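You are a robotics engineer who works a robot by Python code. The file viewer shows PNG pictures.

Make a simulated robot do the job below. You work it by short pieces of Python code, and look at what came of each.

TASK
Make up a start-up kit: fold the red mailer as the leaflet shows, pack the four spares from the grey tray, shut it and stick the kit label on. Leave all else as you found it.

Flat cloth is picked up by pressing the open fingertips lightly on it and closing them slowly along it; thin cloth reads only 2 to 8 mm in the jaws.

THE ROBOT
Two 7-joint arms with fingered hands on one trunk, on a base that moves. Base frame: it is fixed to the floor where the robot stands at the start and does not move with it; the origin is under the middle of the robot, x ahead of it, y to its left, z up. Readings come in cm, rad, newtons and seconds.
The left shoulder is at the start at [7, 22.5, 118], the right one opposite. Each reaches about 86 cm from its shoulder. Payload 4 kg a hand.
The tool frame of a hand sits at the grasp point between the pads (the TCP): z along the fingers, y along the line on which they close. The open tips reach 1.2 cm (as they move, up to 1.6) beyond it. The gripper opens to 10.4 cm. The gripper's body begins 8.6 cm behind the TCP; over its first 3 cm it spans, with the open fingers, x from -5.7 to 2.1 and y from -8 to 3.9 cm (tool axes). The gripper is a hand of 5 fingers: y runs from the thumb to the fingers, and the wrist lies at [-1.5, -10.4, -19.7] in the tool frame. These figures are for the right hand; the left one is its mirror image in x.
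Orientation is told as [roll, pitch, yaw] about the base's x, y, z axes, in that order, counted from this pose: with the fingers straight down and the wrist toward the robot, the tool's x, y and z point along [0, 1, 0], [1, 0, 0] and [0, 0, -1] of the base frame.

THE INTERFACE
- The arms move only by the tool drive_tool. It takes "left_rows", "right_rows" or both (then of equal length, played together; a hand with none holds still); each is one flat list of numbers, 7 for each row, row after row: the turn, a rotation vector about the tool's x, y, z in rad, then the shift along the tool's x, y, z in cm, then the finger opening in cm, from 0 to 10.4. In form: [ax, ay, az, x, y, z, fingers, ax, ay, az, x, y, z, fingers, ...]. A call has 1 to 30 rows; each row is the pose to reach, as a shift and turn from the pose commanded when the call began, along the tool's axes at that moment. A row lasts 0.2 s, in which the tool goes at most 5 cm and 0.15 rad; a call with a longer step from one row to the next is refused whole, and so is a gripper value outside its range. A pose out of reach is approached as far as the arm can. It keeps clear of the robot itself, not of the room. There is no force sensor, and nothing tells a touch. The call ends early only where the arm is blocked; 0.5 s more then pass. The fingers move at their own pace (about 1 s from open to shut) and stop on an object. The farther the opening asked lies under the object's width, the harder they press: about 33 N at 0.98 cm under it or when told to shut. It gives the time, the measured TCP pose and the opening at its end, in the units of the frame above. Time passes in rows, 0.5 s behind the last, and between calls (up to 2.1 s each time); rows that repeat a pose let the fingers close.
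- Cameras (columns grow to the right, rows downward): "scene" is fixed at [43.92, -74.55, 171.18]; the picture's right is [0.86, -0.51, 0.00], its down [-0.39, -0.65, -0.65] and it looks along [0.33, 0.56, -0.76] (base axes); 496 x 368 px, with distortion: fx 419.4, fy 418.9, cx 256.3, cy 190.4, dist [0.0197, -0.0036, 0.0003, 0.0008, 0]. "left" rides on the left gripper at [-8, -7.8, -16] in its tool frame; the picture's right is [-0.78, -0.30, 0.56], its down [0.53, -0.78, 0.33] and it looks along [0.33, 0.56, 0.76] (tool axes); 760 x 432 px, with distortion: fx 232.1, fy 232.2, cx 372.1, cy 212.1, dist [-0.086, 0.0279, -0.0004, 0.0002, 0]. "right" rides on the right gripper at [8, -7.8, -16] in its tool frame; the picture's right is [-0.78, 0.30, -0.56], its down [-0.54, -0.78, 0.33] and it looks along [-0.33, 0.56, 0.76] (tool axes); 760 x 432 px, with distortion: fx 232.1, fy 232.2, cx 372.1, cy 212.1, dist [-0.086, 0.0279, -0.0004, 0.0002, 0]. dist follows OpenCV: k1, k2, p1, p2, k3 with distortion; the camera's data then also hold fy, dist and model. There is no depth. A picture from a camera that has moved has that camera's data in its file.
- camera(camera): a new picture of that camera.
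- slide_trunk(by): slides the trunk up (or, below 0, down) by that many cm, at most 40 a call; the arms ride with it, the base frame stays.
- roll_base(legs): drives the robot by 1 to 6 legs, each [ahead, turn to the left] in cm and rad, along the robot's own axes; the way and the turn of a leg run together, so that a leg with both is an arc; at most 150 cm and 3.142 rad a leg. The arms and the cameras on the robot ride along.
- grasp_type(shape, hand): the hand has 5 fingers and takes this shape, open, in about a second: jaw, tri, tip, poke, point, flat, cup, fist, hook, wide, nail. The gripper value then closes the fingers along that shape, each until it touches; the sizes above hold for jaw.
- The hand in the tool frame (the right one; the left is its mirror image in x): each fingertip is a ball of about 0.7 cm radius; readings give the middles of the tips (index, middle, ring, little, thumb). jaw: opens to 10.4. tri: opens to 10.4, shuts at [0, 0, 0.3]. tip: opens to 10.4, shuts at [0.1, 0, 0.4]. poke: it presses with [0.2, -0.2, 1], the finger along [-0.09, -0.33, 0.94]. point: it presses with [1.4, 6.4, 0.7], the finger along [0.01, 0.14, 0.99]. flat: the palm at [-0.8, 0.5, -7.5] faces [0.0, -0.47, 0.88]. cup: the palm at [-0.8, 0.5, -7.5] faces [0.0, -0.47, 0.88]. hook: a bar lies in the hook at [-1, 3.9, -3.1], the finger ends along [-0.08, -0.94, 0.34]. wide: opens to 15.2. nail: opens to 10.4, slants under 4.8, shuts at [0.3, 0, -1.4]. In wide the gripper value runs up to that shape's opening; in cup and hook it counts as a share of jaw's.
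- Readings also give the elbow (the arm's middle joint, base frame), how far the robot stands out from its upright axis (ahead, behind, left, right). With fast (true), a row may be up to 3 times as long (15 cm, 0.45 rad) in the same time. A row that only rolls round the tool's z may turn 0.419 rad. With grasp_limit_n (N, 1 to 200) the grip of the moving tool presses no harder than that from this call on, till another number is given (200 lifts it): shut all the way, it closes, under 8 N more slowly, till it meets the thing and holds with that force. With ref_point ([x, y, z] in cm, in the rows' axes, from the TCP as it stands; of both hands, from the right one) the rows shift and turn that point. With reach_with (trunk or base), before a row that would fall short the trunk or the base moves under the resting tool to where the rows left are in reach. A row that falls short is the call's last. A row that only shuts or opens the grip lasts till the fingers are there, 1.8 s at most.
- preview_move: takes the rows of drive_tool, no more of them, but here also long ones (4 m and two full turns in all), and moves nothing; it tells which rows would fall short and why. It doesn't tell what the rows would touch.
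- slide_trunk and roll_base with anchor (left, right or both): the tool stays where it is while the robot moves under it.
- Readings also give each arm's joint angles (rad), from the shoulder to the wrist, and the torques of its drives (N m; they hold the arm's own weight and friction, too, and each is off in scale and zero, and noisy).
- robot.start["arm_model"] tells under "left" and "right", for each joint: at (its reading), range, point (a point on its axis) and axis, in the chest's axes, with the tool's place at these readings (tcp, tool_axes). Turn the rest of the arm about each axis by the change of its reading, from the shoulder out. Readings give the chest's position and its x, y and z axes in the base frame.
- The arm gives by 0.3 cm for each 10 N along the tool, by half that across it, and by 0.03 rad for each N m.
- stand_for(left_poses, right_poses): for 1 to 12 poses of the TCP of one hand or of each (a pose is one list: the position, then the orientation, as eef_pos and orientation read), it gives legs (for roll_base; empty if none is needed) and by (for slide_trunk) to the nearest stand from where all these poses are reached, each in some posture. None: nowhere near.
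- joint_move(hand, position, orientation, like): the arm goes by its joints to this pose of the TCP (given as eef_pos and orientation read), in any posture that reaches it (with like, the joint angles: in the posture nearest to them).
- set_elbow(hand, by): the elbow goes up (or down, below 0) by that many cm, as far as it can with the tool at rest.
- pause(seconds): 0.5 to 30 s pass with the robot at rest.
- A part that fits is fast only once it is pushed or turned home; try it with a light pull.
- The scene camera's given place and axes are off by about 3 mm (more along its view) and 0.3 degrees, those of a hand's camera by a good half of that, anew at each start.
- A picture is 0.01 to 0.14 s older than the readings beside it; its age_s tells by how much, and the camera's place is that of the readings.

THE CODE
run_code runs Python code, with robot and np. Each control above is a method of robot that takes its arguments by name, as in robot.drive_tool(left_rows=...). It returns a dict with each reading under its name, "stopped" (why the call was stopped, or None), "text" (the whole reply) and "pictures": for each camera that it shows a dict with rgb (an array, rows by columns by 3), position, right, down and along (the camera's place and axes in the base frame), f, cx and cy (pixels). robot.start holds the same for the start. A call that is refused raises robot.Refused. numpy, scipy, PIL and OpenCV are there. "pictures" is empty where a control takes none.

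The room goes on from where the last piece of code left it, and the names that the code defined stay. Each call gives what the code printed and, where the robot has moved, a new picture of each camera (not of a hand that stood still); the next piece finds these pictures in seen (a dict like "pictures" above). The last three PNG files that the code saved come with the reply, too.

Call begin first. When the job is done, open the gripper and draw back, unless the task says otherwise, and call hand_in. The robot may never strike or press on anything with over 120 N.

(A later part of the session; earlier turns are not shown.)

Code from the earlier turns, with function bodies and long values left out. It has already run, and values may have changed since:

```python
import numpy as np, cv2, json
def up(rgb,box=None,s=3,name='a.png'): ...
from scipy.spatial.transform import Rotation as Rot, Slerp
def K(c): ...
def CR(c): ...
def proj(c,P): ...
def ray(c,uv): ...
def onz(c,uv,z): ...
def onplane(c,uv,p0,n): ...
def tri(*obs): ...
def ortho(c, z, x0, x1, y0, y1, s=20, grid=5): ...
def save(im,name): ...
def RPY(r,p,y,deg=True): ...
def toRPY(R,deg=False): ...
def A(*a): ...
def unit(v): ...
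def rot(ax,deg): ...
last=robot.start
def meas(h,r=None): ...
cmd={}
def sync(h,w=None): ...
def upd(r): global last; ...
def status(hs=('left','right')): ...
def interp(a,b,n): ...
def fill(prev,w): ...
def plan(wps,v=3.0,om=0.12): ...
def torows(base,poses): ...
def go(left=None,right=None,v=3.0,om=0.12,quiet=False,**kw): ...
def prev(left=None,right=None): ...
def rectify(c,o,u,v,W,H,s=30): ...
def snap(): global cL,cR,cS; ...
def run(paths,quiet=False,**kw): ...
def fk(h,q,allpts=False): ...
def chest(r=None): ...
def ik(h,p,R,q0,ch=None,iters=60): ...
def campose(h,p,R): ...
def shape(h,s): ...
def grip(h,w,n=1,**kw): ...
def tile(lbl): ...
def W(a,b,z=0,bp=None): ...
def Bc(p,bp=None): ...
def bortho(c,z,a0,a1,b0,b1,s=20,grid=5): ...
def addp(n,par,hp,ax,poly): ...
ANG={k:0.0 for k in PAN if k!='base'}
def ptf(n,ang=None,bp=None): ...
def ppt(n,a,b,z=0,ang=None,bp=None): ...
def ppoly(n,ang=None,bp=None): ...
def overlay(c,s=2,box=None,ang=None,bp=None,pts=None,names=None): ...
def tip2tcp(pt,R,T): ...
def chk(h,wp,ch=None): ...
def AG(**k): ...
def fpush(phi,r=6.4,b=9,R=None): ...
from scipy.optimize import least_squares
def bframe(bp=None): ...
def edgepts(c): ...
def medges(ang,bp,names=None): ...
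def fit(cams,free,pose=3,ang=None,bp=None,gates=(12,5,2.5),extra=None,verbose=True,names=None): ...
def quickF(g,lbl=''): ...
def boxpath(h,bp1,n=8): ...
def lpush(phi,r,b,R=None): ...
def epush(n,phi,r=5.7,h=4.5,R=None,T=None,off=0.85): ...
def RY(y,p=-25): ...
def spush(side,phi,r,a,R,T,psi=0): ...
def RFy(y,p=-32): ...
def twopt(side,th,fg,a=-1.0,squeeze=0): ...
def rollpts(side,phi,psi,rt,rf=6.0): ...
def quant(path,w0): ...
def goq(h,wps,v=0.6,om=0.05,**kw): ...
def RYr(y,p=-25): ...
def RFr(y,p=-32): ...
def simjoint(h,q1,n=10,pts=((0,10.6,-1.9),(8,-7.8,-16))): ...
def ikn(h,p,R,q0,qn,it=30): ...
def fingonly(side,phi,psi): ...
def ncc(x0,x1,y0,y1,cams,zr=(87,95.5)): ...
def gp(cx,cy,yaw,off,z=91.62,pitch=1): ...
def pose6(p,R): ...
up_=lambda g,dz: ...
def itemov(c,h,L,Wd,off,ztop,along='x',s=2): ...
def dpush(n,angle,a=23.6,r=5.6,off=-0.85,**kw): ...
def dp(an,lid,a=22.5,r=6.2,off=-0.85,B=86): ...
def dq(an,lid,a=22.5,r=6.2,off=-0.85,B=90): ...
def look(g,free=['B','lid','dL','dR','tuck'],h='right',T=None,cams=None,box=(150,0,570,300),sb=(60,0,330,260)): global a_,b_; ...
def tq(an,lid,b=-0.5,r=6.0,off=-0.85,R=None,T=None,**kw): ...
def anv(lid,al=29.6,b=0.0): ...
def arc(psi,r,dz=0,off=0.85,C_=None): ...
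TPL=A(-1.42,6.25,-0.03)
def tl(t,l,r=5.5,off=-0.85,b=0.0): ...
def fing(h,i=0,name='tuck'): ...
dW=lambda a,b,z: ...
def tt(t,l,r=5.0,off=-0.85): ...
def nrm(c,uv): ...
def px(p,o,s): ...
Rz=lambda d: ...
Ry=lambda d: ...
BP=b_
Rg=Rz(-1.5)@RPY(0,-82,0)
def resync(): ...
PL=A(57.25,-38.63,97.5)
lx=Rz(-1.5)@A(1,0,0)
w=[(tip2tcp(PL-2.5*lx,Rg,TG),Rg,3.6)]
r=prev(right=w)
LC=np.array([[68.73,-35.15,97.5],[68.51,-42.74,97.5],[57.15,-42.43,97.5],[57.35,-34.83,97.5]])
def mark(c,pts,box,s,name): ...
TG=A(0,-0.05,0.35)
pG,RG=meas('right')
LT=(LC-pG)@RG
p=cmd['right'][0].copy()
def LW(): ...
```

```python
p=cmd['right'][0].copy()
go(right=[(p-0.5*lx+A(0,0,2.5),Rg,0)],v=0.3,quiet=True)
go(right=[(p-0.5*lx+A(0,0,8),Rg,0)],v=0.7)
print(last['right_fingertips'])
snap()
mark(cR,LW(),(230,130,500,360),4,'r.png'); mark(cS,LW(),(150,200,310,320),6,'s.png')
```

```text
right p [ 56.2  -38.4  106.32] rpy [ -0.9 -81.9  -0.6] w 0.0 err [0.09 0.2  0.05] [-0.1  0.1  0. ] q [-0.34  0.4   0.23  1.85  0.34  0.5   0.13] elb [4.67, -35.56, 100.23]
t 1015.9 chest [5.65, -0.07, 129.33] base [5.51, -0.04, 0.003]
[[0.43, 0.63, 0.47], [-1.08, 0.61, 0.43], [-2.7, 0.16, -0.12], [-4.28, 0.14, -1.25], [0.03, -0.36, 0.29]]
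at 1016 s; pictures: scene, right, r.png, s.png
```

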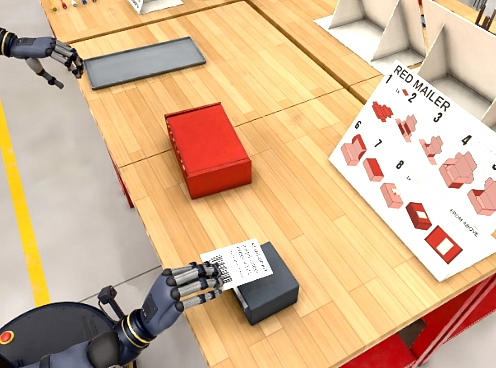

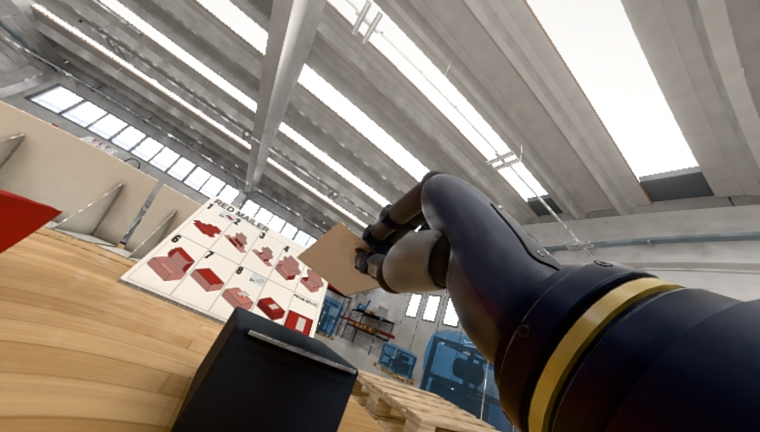

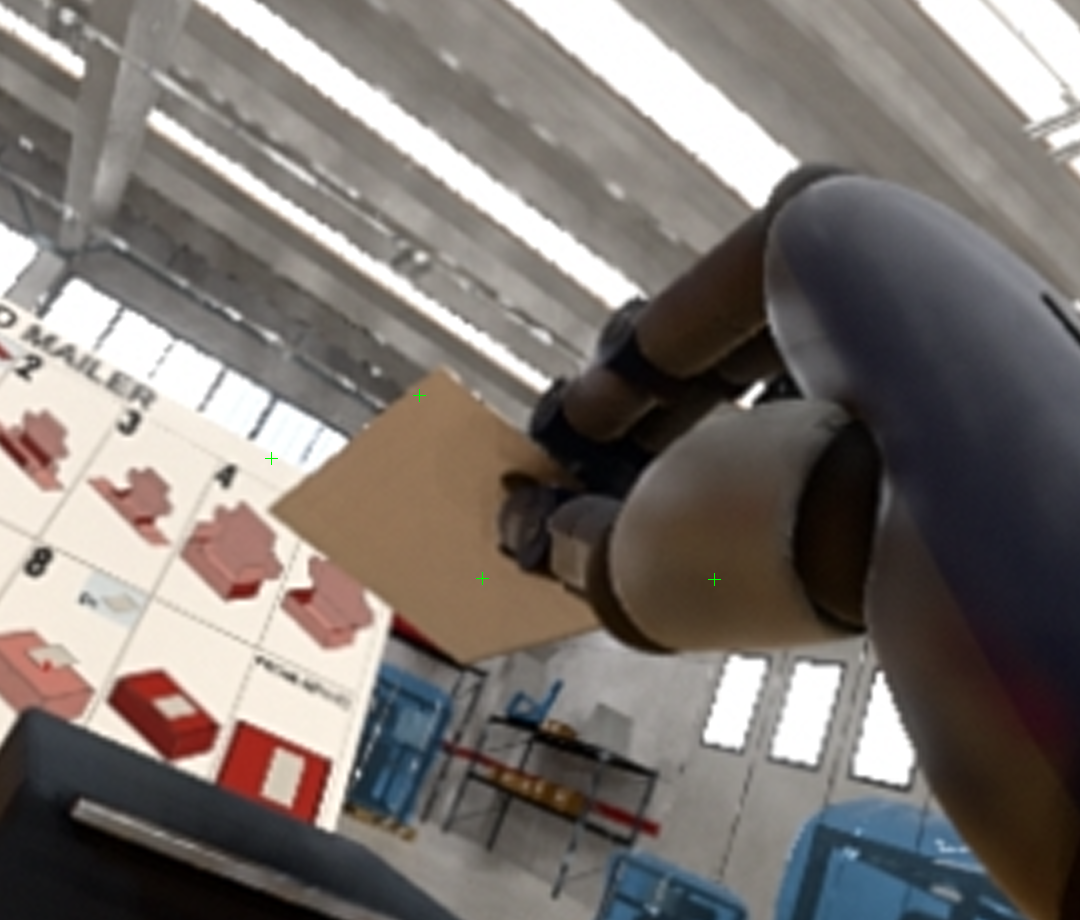

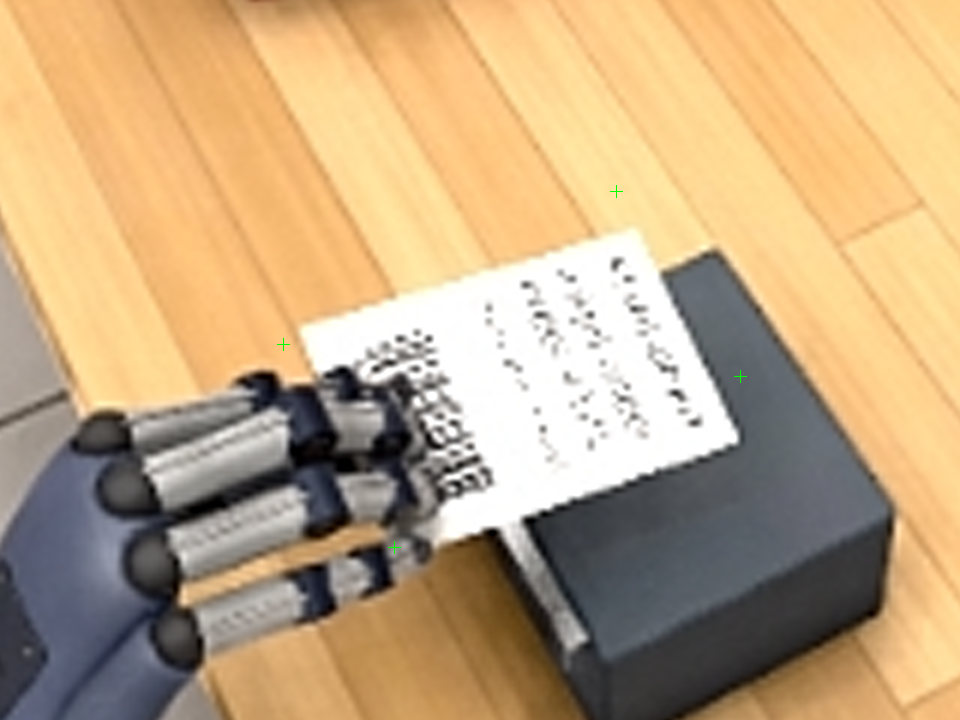

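```python
LM={'FL':A(5.7,3.8,0),'FR':A(5.7,-3.8,0),'NR':A(-5.7,-3.8,0),'NL':A(-5.7,3.8,0)}
LMa=np.array([LM[k] for k in ['FL','FR','NR','NL']])
def fitlab(obs,c0,R0_):
    def res(x):
        R=Rot.from_rotvec(x[3:]).as_matrix()@R0_
        return np.concatenate([proj(c,c0+x[:3]+R@LM[k])[0]-uv for c,k,uv in obs])
    s=least_squares(res,np.zeros(6)); R=Rot.from_rotvec(s.x[3:]).as_matrix()@R0_
    print('res',s.fun.round(1)); return c0+s.x[:3],R
obs=[(cR,k,px(v,(230,130),4)) for k,v in {'NL':(441,367),'FL':(270,511),'FR':(466,666)}.items()]+[(cS,k,px(v,(150,200),6)) for k,v in {'NL':(299,327),'FL':(637,229),'FR':(739,441)}.items()]
lc,lR=fitlab(obs,LW().mean(0),Rz(-1.5))
print(lc,Rot.from_matrix(lR).as_euler('xyz',degrees=True))
p_,R_=meas('right'); lct=R_.T@(lc-p_); lRt=R_.T@lR
LT=lct+LMa@lRt.T; print(LT.round(2))
print('pinch in label frame',[(lRt.T@(A(*t)-lct)).round(2) for t in last['right_fingertips']])
def labpose(far_a,b,zfar,tilt,yaw=0,roll=0):
    # hand pose that puts the middle of the label's far edge at W(far_a,b,zfar)
    R=Rz(BP[2]+yaw)@Ry(tilt)@Rot.from_euler('x',roll,degrees=True).as_matrix(); c=W(far_a,b,zfar)-R@A(5.7,0,0)
    Rh=R@lRt.T; return c-Rh@lct,Rh
for t in [18,22,26]:
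    ph,Rh=labpose(5.7,-2,8.4,t); print(t,Bc(ph).round(1),toRPY(Rh,True).round(0),[Bc(ph+Rh@A(*k)).round(1) for k in [(0,-0.5,0.3),(0,-2.6,-2.2),(0,-4.2,-5.5),(0,-5.2,-8)]])
```

```text
res [-0.  -0.  -0.2 -0.1  0.3  0.2  0.   0.1 -0.1 -0.2  0.1 -0.1]
[ 60.89327732 -38.986932   105.51998499] [10.78655697 11.0814005  -3.89171055]
[[ 3.03  0.32 10.65]
 [-4.42 -1.16 10.27]
 [-3.95 -0.57 -1.11]
 [ 3.49  0.91 -0.72]]
pinch in label frame [array([-4.37,  0.81,  0.38]), array([-4.35, -0.68,  0.66]), array([-4.81, -2.38,  0.51]), array([-5.87, -3.99,  0.76]), array([-4.48,  0.21, -0.52])]
18 [-4.3 -1.8 11.5] [-33. -71.  29.] [array([-4.2, -1.8, 10.9]), array([-7.1, -2.4,  9.6]), array([-10.7,  -2.9,   9. ]), array([-13.3,  -3.2,   8.7])]
22 [-4.1 -1.8 12.2] [-27. -68.  22.] [array([-4. , -1.8, 11.6]), array([-7. , -2.4, 10.5]), array([-10.6,  -2.9,  10.1]), array([-13.3,  -3.2,  10. ])]
26 [-3.8 -1.8 12.8] [-22. -65.  18.] [array([-3.7, -1.8, 12.3]), array([-6.8, -2.4, 11.4]), array([-10.4,  -2.9,  11.2]), array([-13.1,  -3.2,  11.3])]
at 1016 s; pictures: none, as the robot has not moved
```

```python
ph,Rh=labpose(5.7,-2,11.2,22)
wp=[(A(60,-28,109),Rg,0),(A(65,-12,109),Rot.from_matrix(Rg).as_matrix()@Rot.from_rotvec(0.5*Rot.from_matrix(Rg.T@Rh).as_rotvec()).as_matrix(),0),(ph+A(0,0,1.5),Rh,0),(ph,Rh,0)]
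chk('right',wp+[labpose(5.7,-2,8.4,22)])
r=prev(right=wp+[labpose(5.7,-2,8.4,22)+(0,)]); assert 'every row' in r['text']
go(right=wp,v=1.5,om=0.05)
shape('left','point')
RN=RPY(0,-5,-62)
wl=[(A(66,22,110),RPY(0,-15,-50),0),(tip2tcp(W(7,5,17),RN,TPL),RN,0)]
chk('left',wl+[(tip2tcp(W(4.6,-2,9),RN,TPL),RN)])
r=prev(left=wl+[(tip2tcp(W(4.6,-2,9),RN,TPL),RN,0)])
if 'every row' in r['text']: go(left=wl,v=2.5)
snap(); print(last['right_fingertips'])
mark(cR,LW(),(230,130,500,360),4,'r.png'); mark(cS,LW(),(140,70,300,200),6,'s.png'); mark(cL,LW(),(300,100,640,400),3,'l.png')
```

```text
right [-0.2   0.17  0.08  1.96  0.25  0.3  -0.07] 0.0 0.0 elb [  8.2 -28.4  97.1] wr [ 39.  -29.  101.4]
right [-0.05 -0.23 -0.11  1.88  0.03  0.13 -0.38] 0.0 0.0 elb [ 13.  -14.7  97.2] wr [ 43.3 -13.1 103.8]
right [ 0.15 -0.3  -0.39  1.54  1.11  0.37 -1.6 ] 0.01 0.0 elb [ 19.2 -12.   98.7] wr [ 47.4  -0.  103.6]
right [ 0.16 -0.26 -0.42  1.5   1.09  0.43 -1.54] 0.0 0.0 elb [ 19.6 -13.2  98.4] wr [ 47.4   0.  102.1]
right [ 0.18 -0.2  -0.48  1.42  1.06  0.52 -1.43] 0.0 0.0 elb [ 20.3 -15.   98.1] wr [47.4  0.  99.3]
every row is in reach
right fingertips at the last pose, as now bent (base frame): [[70.2, 1.6, 102.6], [70.0, 0.1, 102.7], [69.4, -1.5, 102.8], [68.3, -2.9, 103.4], [69.7, 1.1, 101.7]]
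right p [ 69.61   1.15 104.84] rpy [-26.2 -68.1  22.3] w 0.0 err [ 0.02  0.1  -0.13] [ 0.2 -0.   0.2] q [ 0.58  0.18 -1.12  1.5   1.85  1.06 -1.63] elb [31.1, -26.69, 102.29]
t 1025.3 chest [5.63, 0.06, 129.24] base [5.51, -0.04, 0.003]
left [-1.05  2.25  0.72  1.65  2.69 -0.36 -0.98] 0.0 0.0 elb [ 32.   47.6 138.8] wr [ 57.4  34.6 126.3]
left [-1.15  2.57  0.76  1.32  2.83 -0.38 -1.1 ] 8.03 0.252 elb [ 39.1  39.5 139.5] wr [ 65.3  27.7 127.9]
left [-1.15  2.57  0.71  1.53  2.85 -0.15 -1.11] 12.59 0.267 elb [ 39.1  39.6 139.4] wr [ 61.   24.4 123.5]
every row is in reach
left fingertips at the last pose, as now bent (base frame): [[78.5, -1.0, 99.2], [76.8, 7.2, 103.5], [78.0, 8.1, 104.3], [79.0, 8.7, 104.5], [76.6, 1.9, 101.3]]
left p [ 79.96  12.26 106.46] rpy [ -0.1  -5.3 -61.8] w 0.0 err [0.03 0.1  0.03] [-0.3 -0.1  0.2] q [ 1.33  0.17 -0.71  0.48  1.34 -1.26 -1.  ] elb [44.6, 26.76, 122.65]
t 1031.6 chest [5.63, -0.05, 129.19] base [5.51, -0.05, 0.003]
[[0.51, 0.62, 0.44], [-1.02, 0.56, 0.35], [-2.69, 0.21, -0.16], [-4.28, 0.14, -1.25], [-0.06, -0.41, 0.29]]
at 1032 s; pictures: scene, right, left, r.png, s.png, l.png
```

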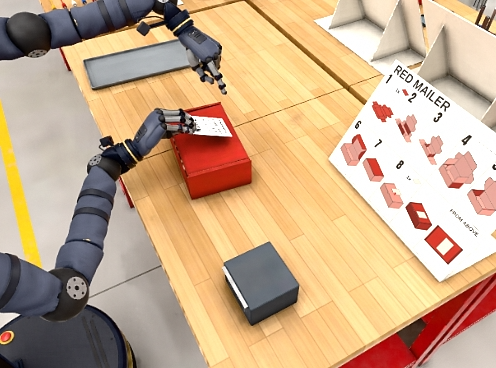

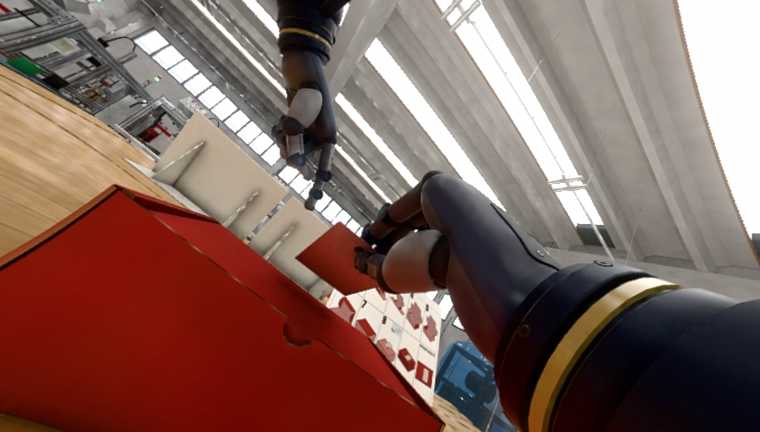

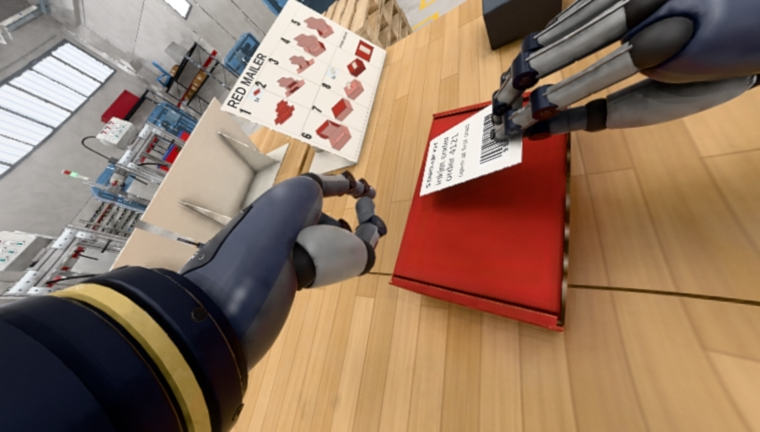

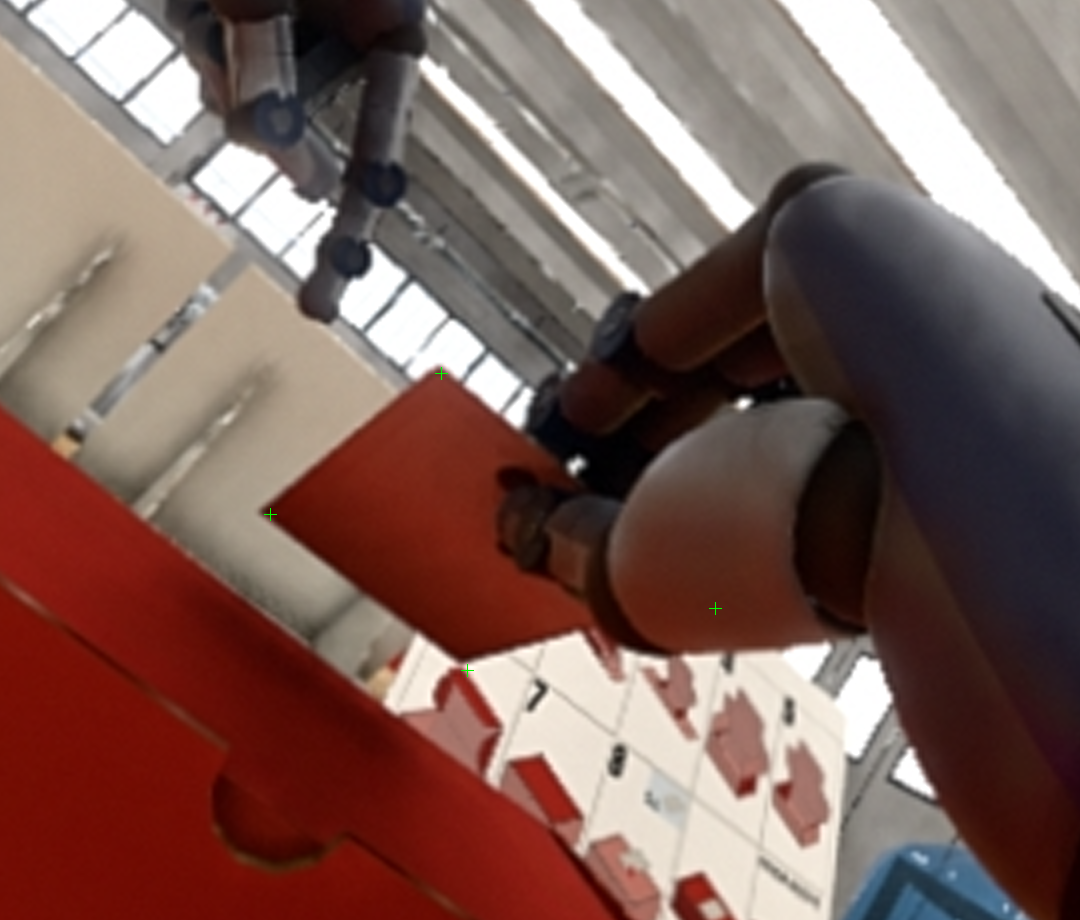

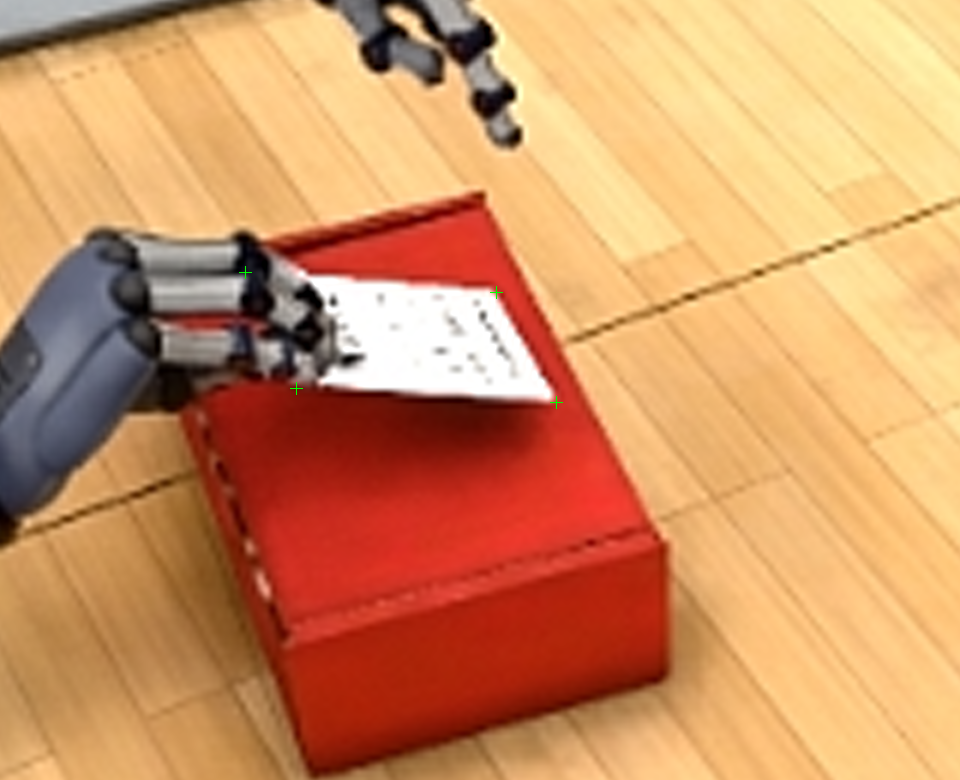

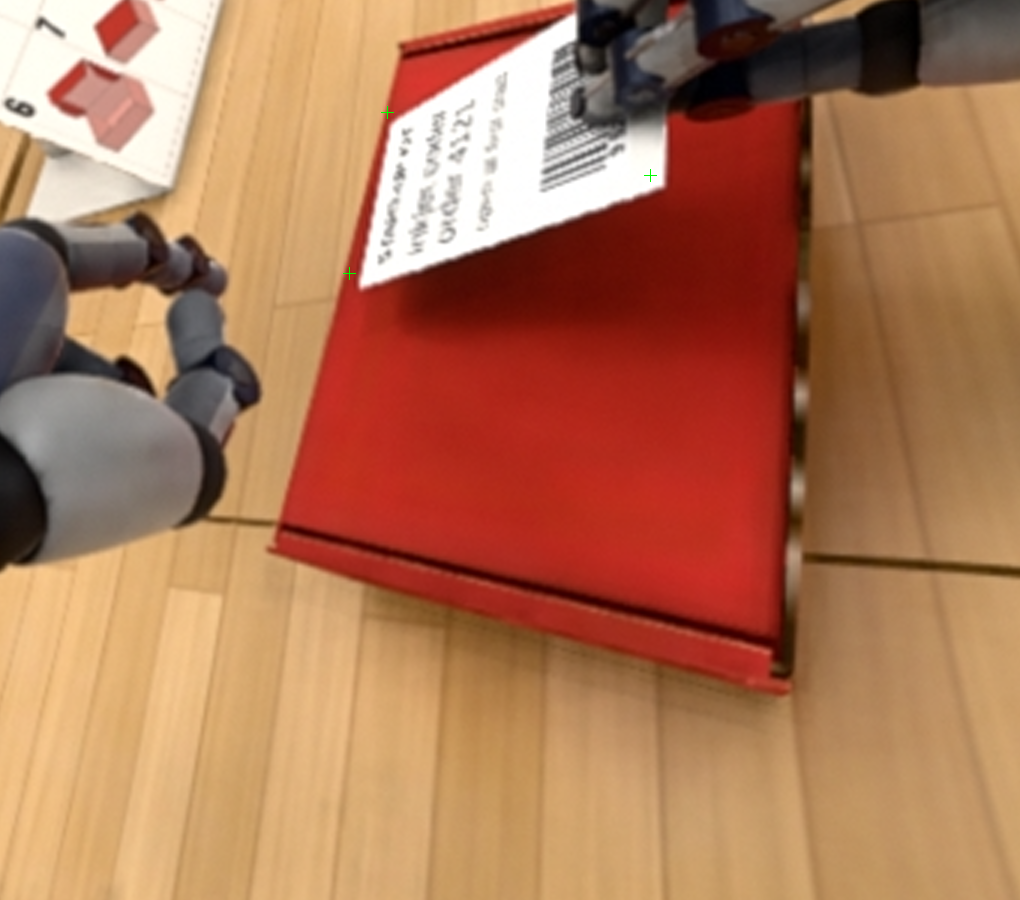

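```python
obs=[(cR,k,px(v,(230,130),4)) for k,v in {'NL':(439,365),'FL':(260,511),'FR':(462,661)}.items()]+[(cS,k,px(v,(140,70),6)) for k,v in {'FL':(496,288),'FR':(556,402)}.items()]+[(cL,k,px(v,(300,100),3)) for k,v in {'FL':(359,290),'FR':(391,106),'NL':(666,186)}.items()]
p_,R_=meas('right')
lc,lR=fitlab(obs,p_+R_@lct,R_@lRt)
print(Bc(lc),Rot.from_matrix(Rz(-BP[2])@lR).as_euler('xyz',degrees=True)); print([Bc(lc+lR@k).round(2) for k in LMa])
for cams in ([cS,cL,cR],[cL],[cS]):
    a_,b_=fit(cams,[],3,ANG,bp=BP)
a_,b_=fit([cS,cL,cR],[],3,ANG,bp=BP)
save(overlay(cL,3,(340,70,620,360),ANG,b_),'l.png')
save(bortho(cL,8.35,-10,10,-14,14,30,2),'a.png'); save(bortho(cS,8.35,-10,10,-14,14,30,2),'b.png')
```

```text
res [-1.2 -0.2 -0.2  0.5  1.  -0.1 -1.7  0.8 -1.2 -1.1 -0.  -2.7 -0.8  2.9
 -0.1 -0.8]
[ 0.14291935 -1.55626691 13.26199595] [-2.70275212 22.65650123  0.55448641]
[array([ 5.3 ,  2.29, 10.9 ]), array([ 5.51, -5.3 , 11.23]), array([-5.01, -5.4 , 15.62]), array([-5.22,  2.19, 15.29])]
fit {} [73.84  2.26 -9.08] n [220, 362, 385] rms 0.9
fit {} [ 73.72   2.61 -10.4 ] n [475] rms 0.79
fit {} [73.9   1.61 -9.79] n [228] rms 0.64
fit {} [73.84  2.26 -9.08] n [220, 362, 385] rms 0.9
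at 1032 s; pictures: l.png, a.png, b.png
```

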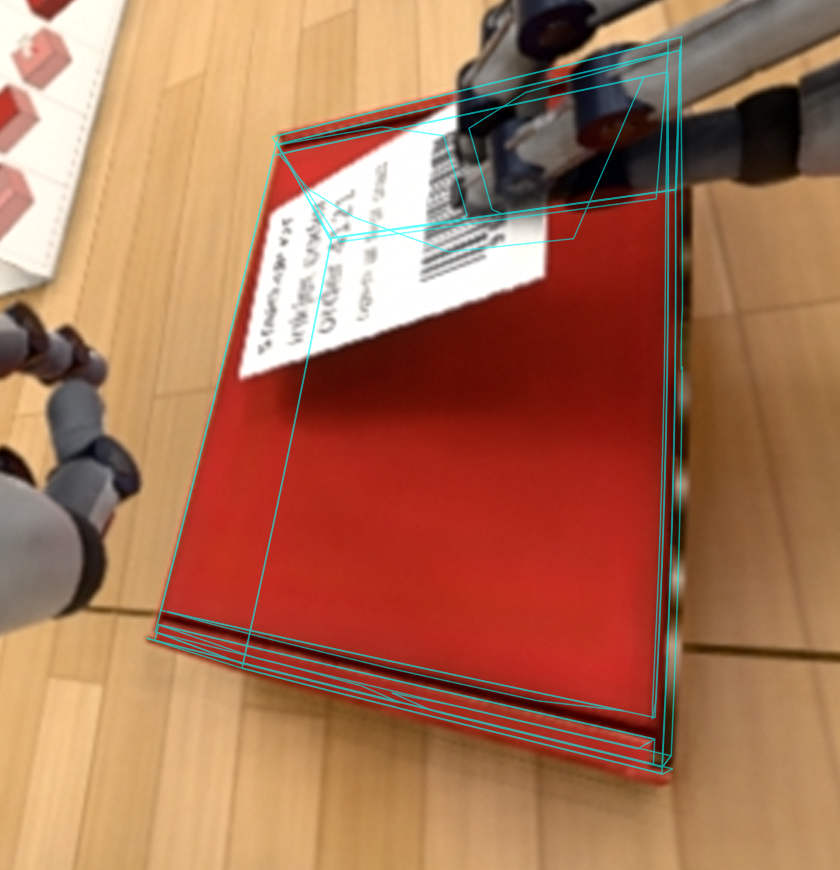

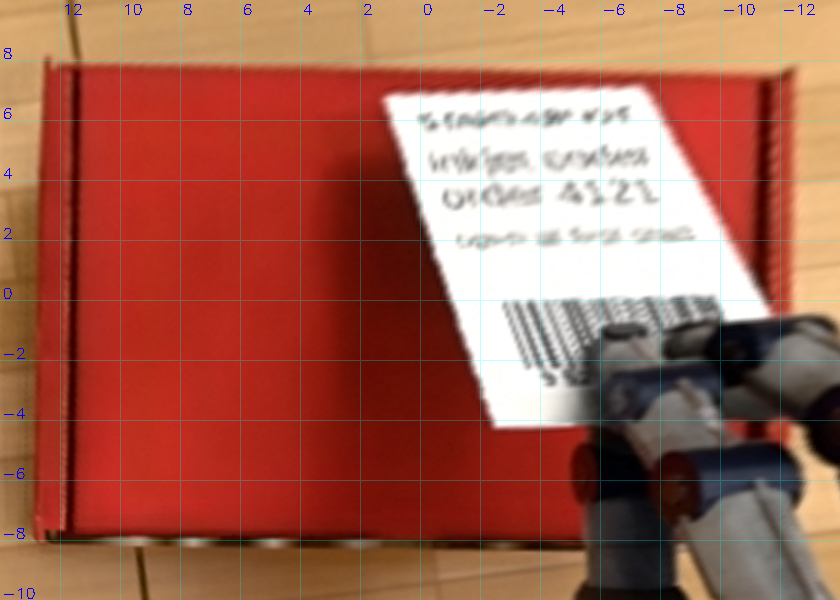

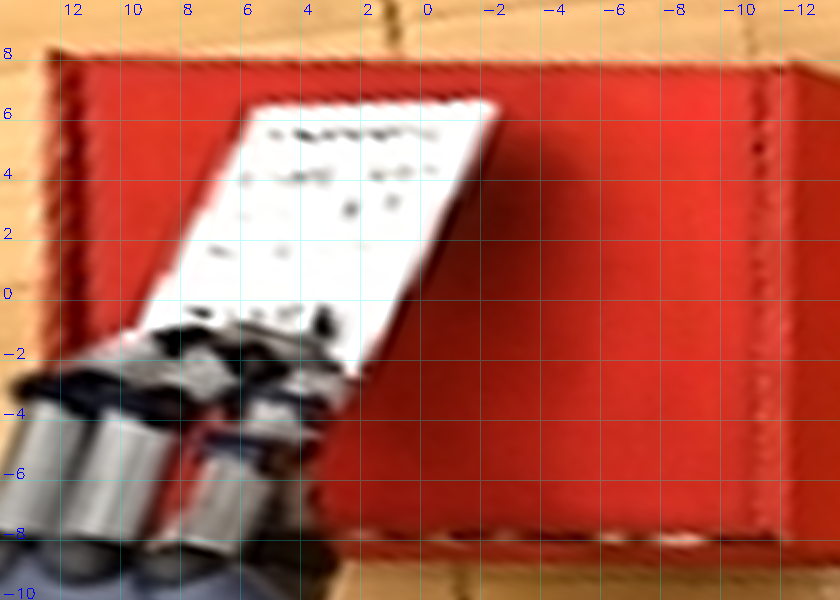

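```python
c_=W(-0.12,0.15,0); BP=[c_[0],c_[1],-9.9]; th=BP[2]
lct=R_.T@(lc-p_); lRt=R_.T@lR; LT=lct+LMa@lRt.T
err=p_-cmd['right'][0]; print(err)
ph,Rh=labpose(5.7,-2.0,8.95,21)
go(right=[(ph-err*0.7,Rh,0)],v=0.4,om=0.02)
go(left=[(tip2tcp(W(5.5,-0.5,13.5),RN,TPL),RN,0)],v=1.5)
snap()
mark(cR,LW(),(230,130,500,360),4,'r.png'); mark(cS,LW(),(140,70,300,200),6,'s.png'); mark(cL,LW(),(300,100,640,400),3,'l.png')
print([Bc(k).round(2) for k in LW()])
```

```text
[ 0.01817672  0.1415105  -0.16092867]
right p [ 69.63   1.12 102.43] rpy [-21.8 -70.7  16.1] w 0.0 err [ 0.02  0.21 -0.1 ] [0.1 0.1 0.4] q [ 0.57  0.14 -1.15  1.39  1.75  1.13 -1.48] elb [31.13, -24.99, 102.16]
t 1033.5 chest [5.56, 0.11, 129.25] base [5.51, -0.05, 0.003]
left p [ 77.61   6.95 102.81] rpy [ -0.2  -5.3 -61.8] w 0.0 err [ 0.14 -0.09 -0.12] [-0.3  0.   0.2] q [ 1.2   0.19 -0.79  0.73  1.32 -1.17 -0.81] elb [43.52, 27.23, 118.64]
t 1034.9 chest [5.57, 0.11, 129.2] base [5.51, -0.05, 0.003]
[array([5.7 , 1.95, 8.92]), array([ 5.74, -5.65,  8.9 ]), array([-4.89, -5.7 , 13.03]), array([-4.93,  1.9 , 13.04])]
at 1035 s; pictures: scene, right, left, r.png, s.png, l.png
```

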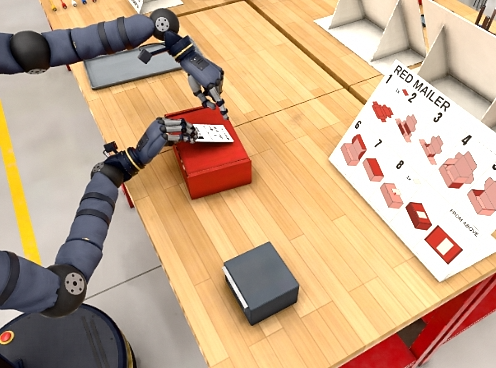

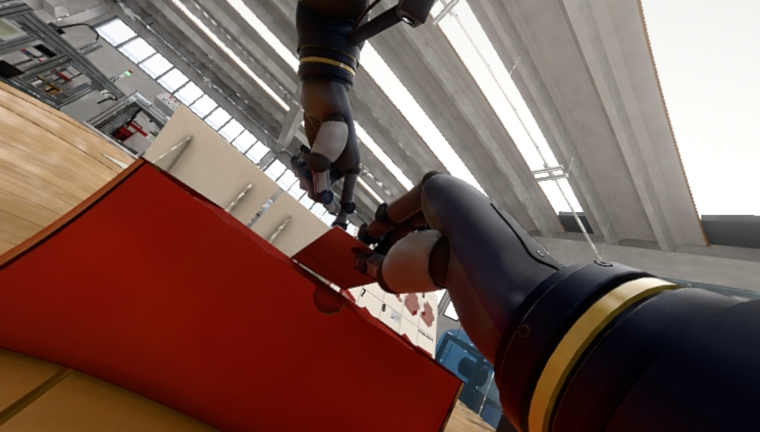

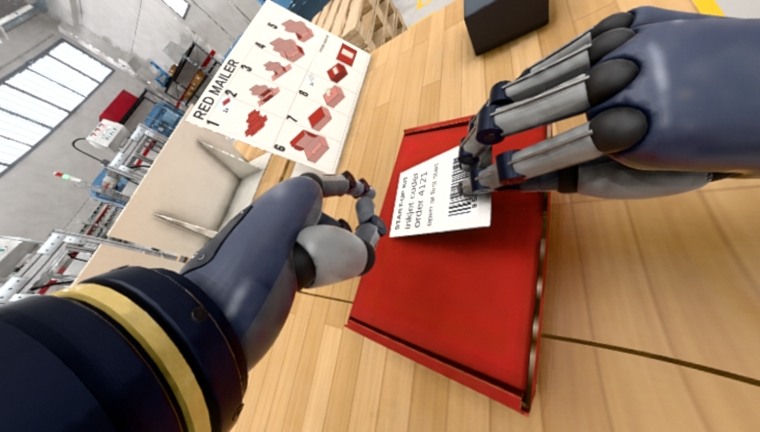

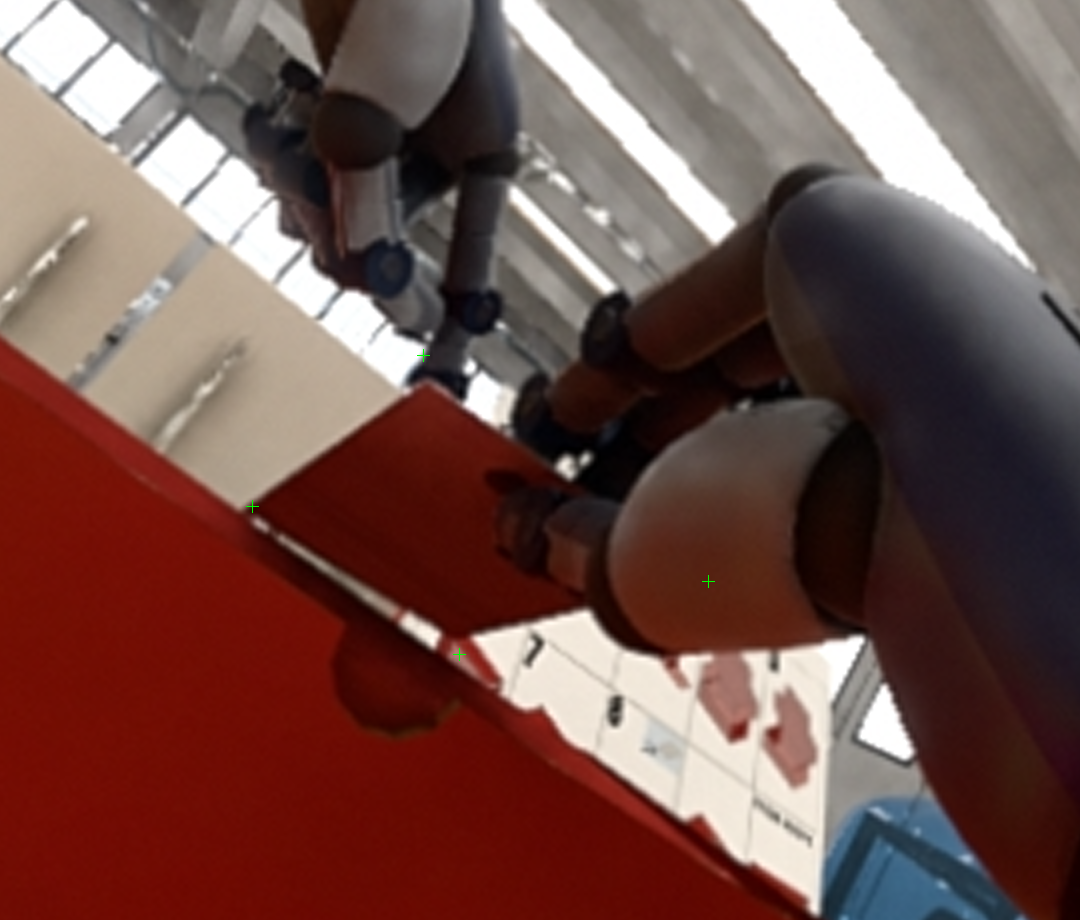

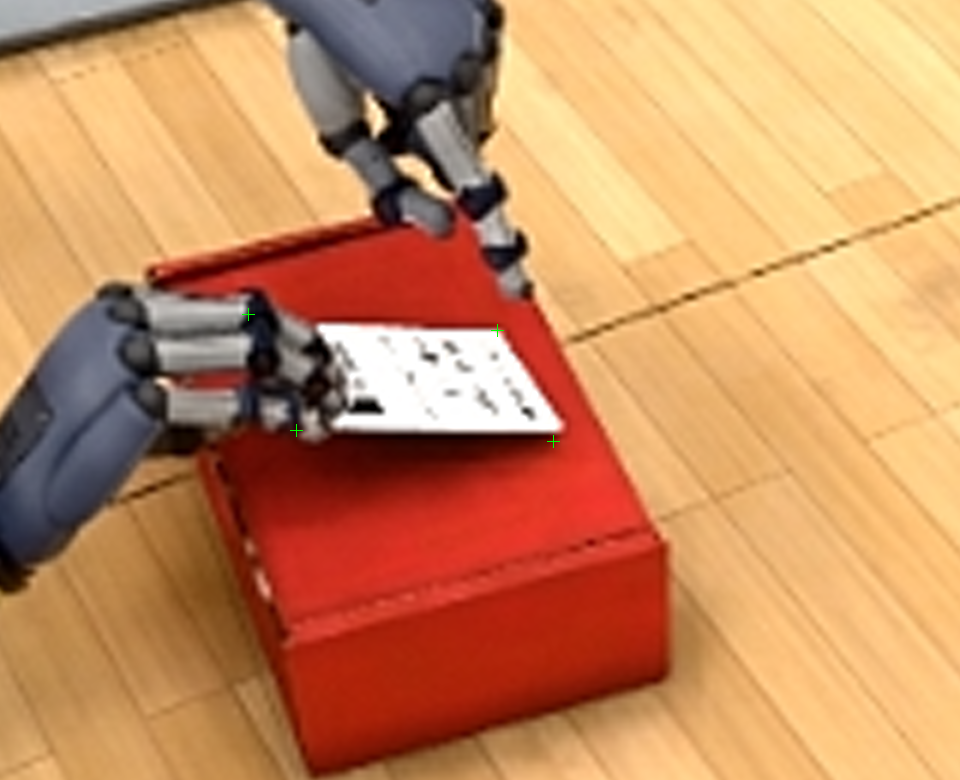

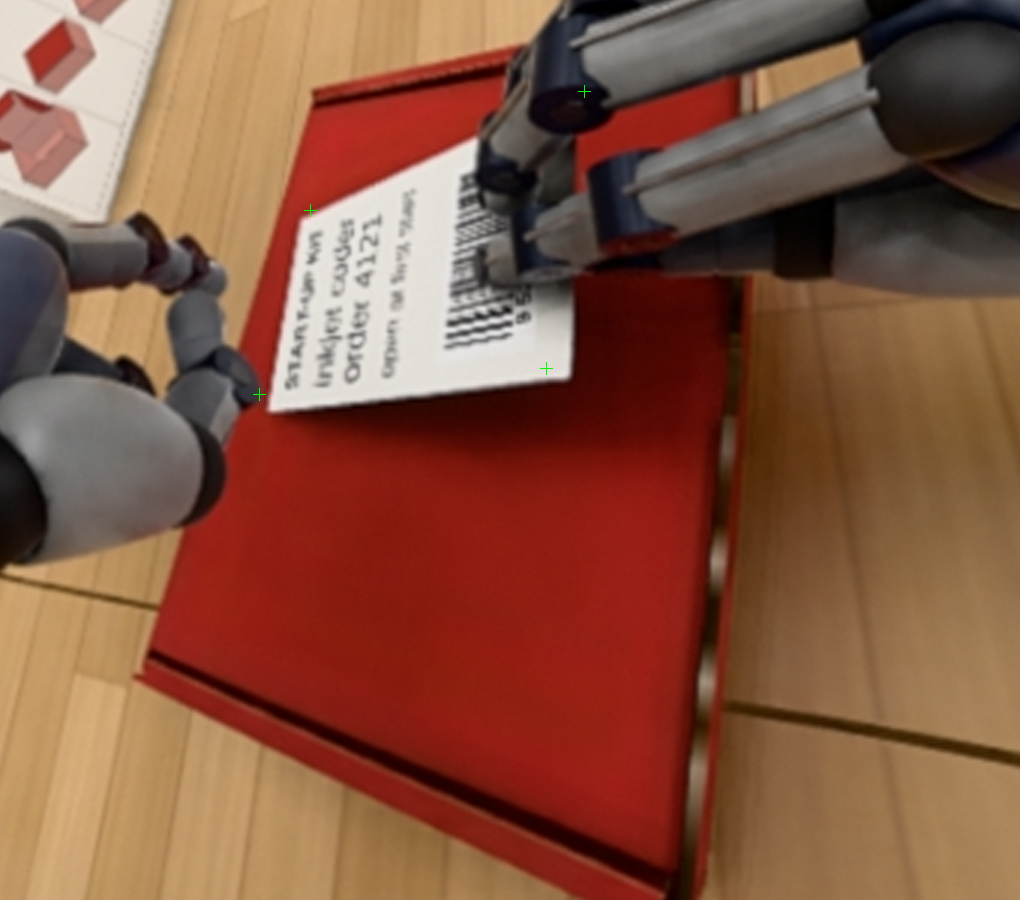

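```python
obs=[(cR,k,px(v,(230,130),4)) for k,v in {'NL':(424,382),'FL':(249,512),'FR':(454,640)}.items()]+[(cS,k,px(v,(140,70),6)) for k,v in {'FL':(499,326),'FR':(563,430)}.items()]+[(cL,k,px(v,(300,100),3)) for k,v in {'FL':(269,412),'FR':(301,218),'NL':(570,380)}.items()]
p_,R_=meas('right')
lc,lR=fitlab(obs,p_+R_@lct,R_@lRt)
print(Bc(lc),Rot.from_matrix(Rz(-BP[2])@lR).as_euler('xyz',degrees=True)); print([Bc(lc+lR@k).round(2) for k in LMa])
print(last['right_fingertips'])
print([(lR.T@(p_+R_@A(*t)-lc)).round(2) for t in last['right_fingertips']])
save(bortho(cL,8.35,-10,10,-14,14,30,2),'a.png'); save(bortho(cS,8.35,-10,10,-14,14,30,2),'b.png')
```

```text
res [-2.1 -0.4 -2.8 -1.1 -0.1  0.  -1.6  1.  -1.3  0.1 -0.6 -2.1  0.1 -0.8
  0.2 -2.1]
[ 0.30507753 -1.75733149 10.8197037 ] [-3.85922709 19.64845288  2.59220246]
[array([5.41, 2.27, 8.66]), array([ 5.93, -5.3 ,  9.14]), array([-4.8 , -5.78, 12.98]), array([-5.31,  1.78, 12.5 ])]
[[0.84, 0.5, 0.46], [-1.19, 0.61, 0.4], [-2.77, 0.39, -0.02], [-4.28, 0.14, -1.25], [0.11, -0.44, 0.28]]
[array([-4.02,  0.9 ,  0.56]), array([-4.09, -1.12,  0.79]), array([-4.5 , -2.71,  0.66]), array([-5.72, -4.24,  0.47]), array([-4.18,  0.11, -0.34])]
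at 1035 s; pictures: a.png, b.png
```

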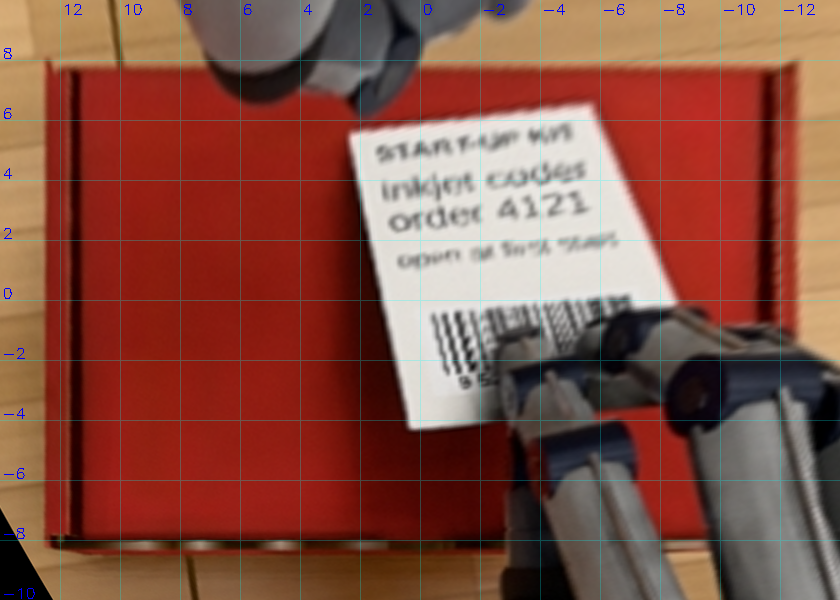

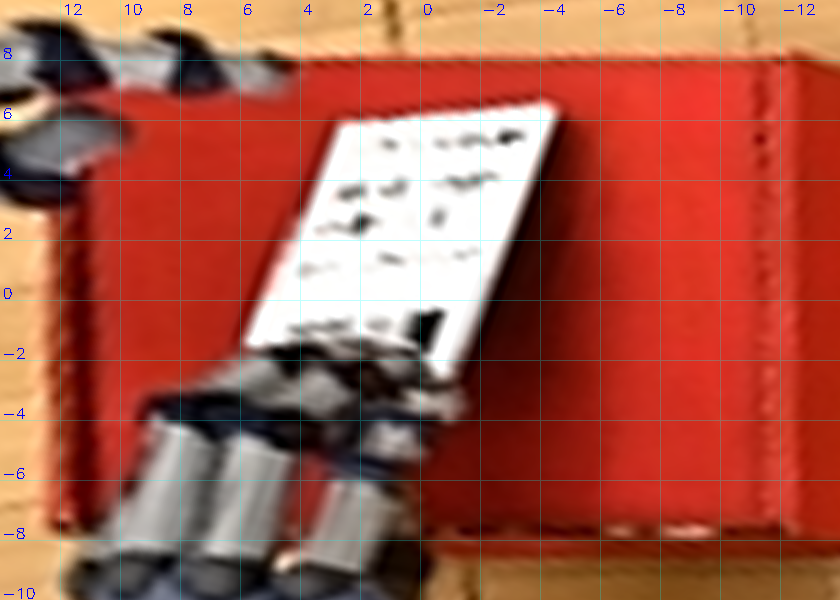

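```python
lct=R_.T@(lc-p_); lRt=R_.T@lR; LT=lct+LMa@lRt.T
err=p_-cmd['right'][0]
ph,Rh=labpose(5.65,-2.0,8.7,20,roll=-1)
go(right=[(ph-err*0.7,Rh,0)],v=0.2,om=0.012)
snap(); print(last['right_fingertips'])
mark(cR,LW(),(230,130,500,360),4,'r.png')
save(bortho(cL,8.35,-10,10,-14,14,30,2),'a.png'); save(bortho(cS,8.35,-10,10,-14,14,30,2),'b.png')
```

```text
right p [ 69.7    0.89 102.1 ] rpy [-13.8 -71.4   4.9] w 0.0 err [ 0.09 -0.02 -0.25] [-0.1 -0.2  0.1] q [ 0.56  0.09 -1.13  1.34  1.74  1.19 -1.47] elb [30.87, -23.59, 101.43]
t 1036.6 chest [5.57, 0.1, 129.2] base [5.51, -0.05, 0.003]
[[0.84, 0.5, 0.46], [-1.19, 0.61, 0.4], [-2.77, 0.39, -0.02], [-4.28, 0.14, -1.25], [0.0, -0.45, 0.32]]
at 1037 s; pictures: scene, right, r.png, a.png, b.png
```

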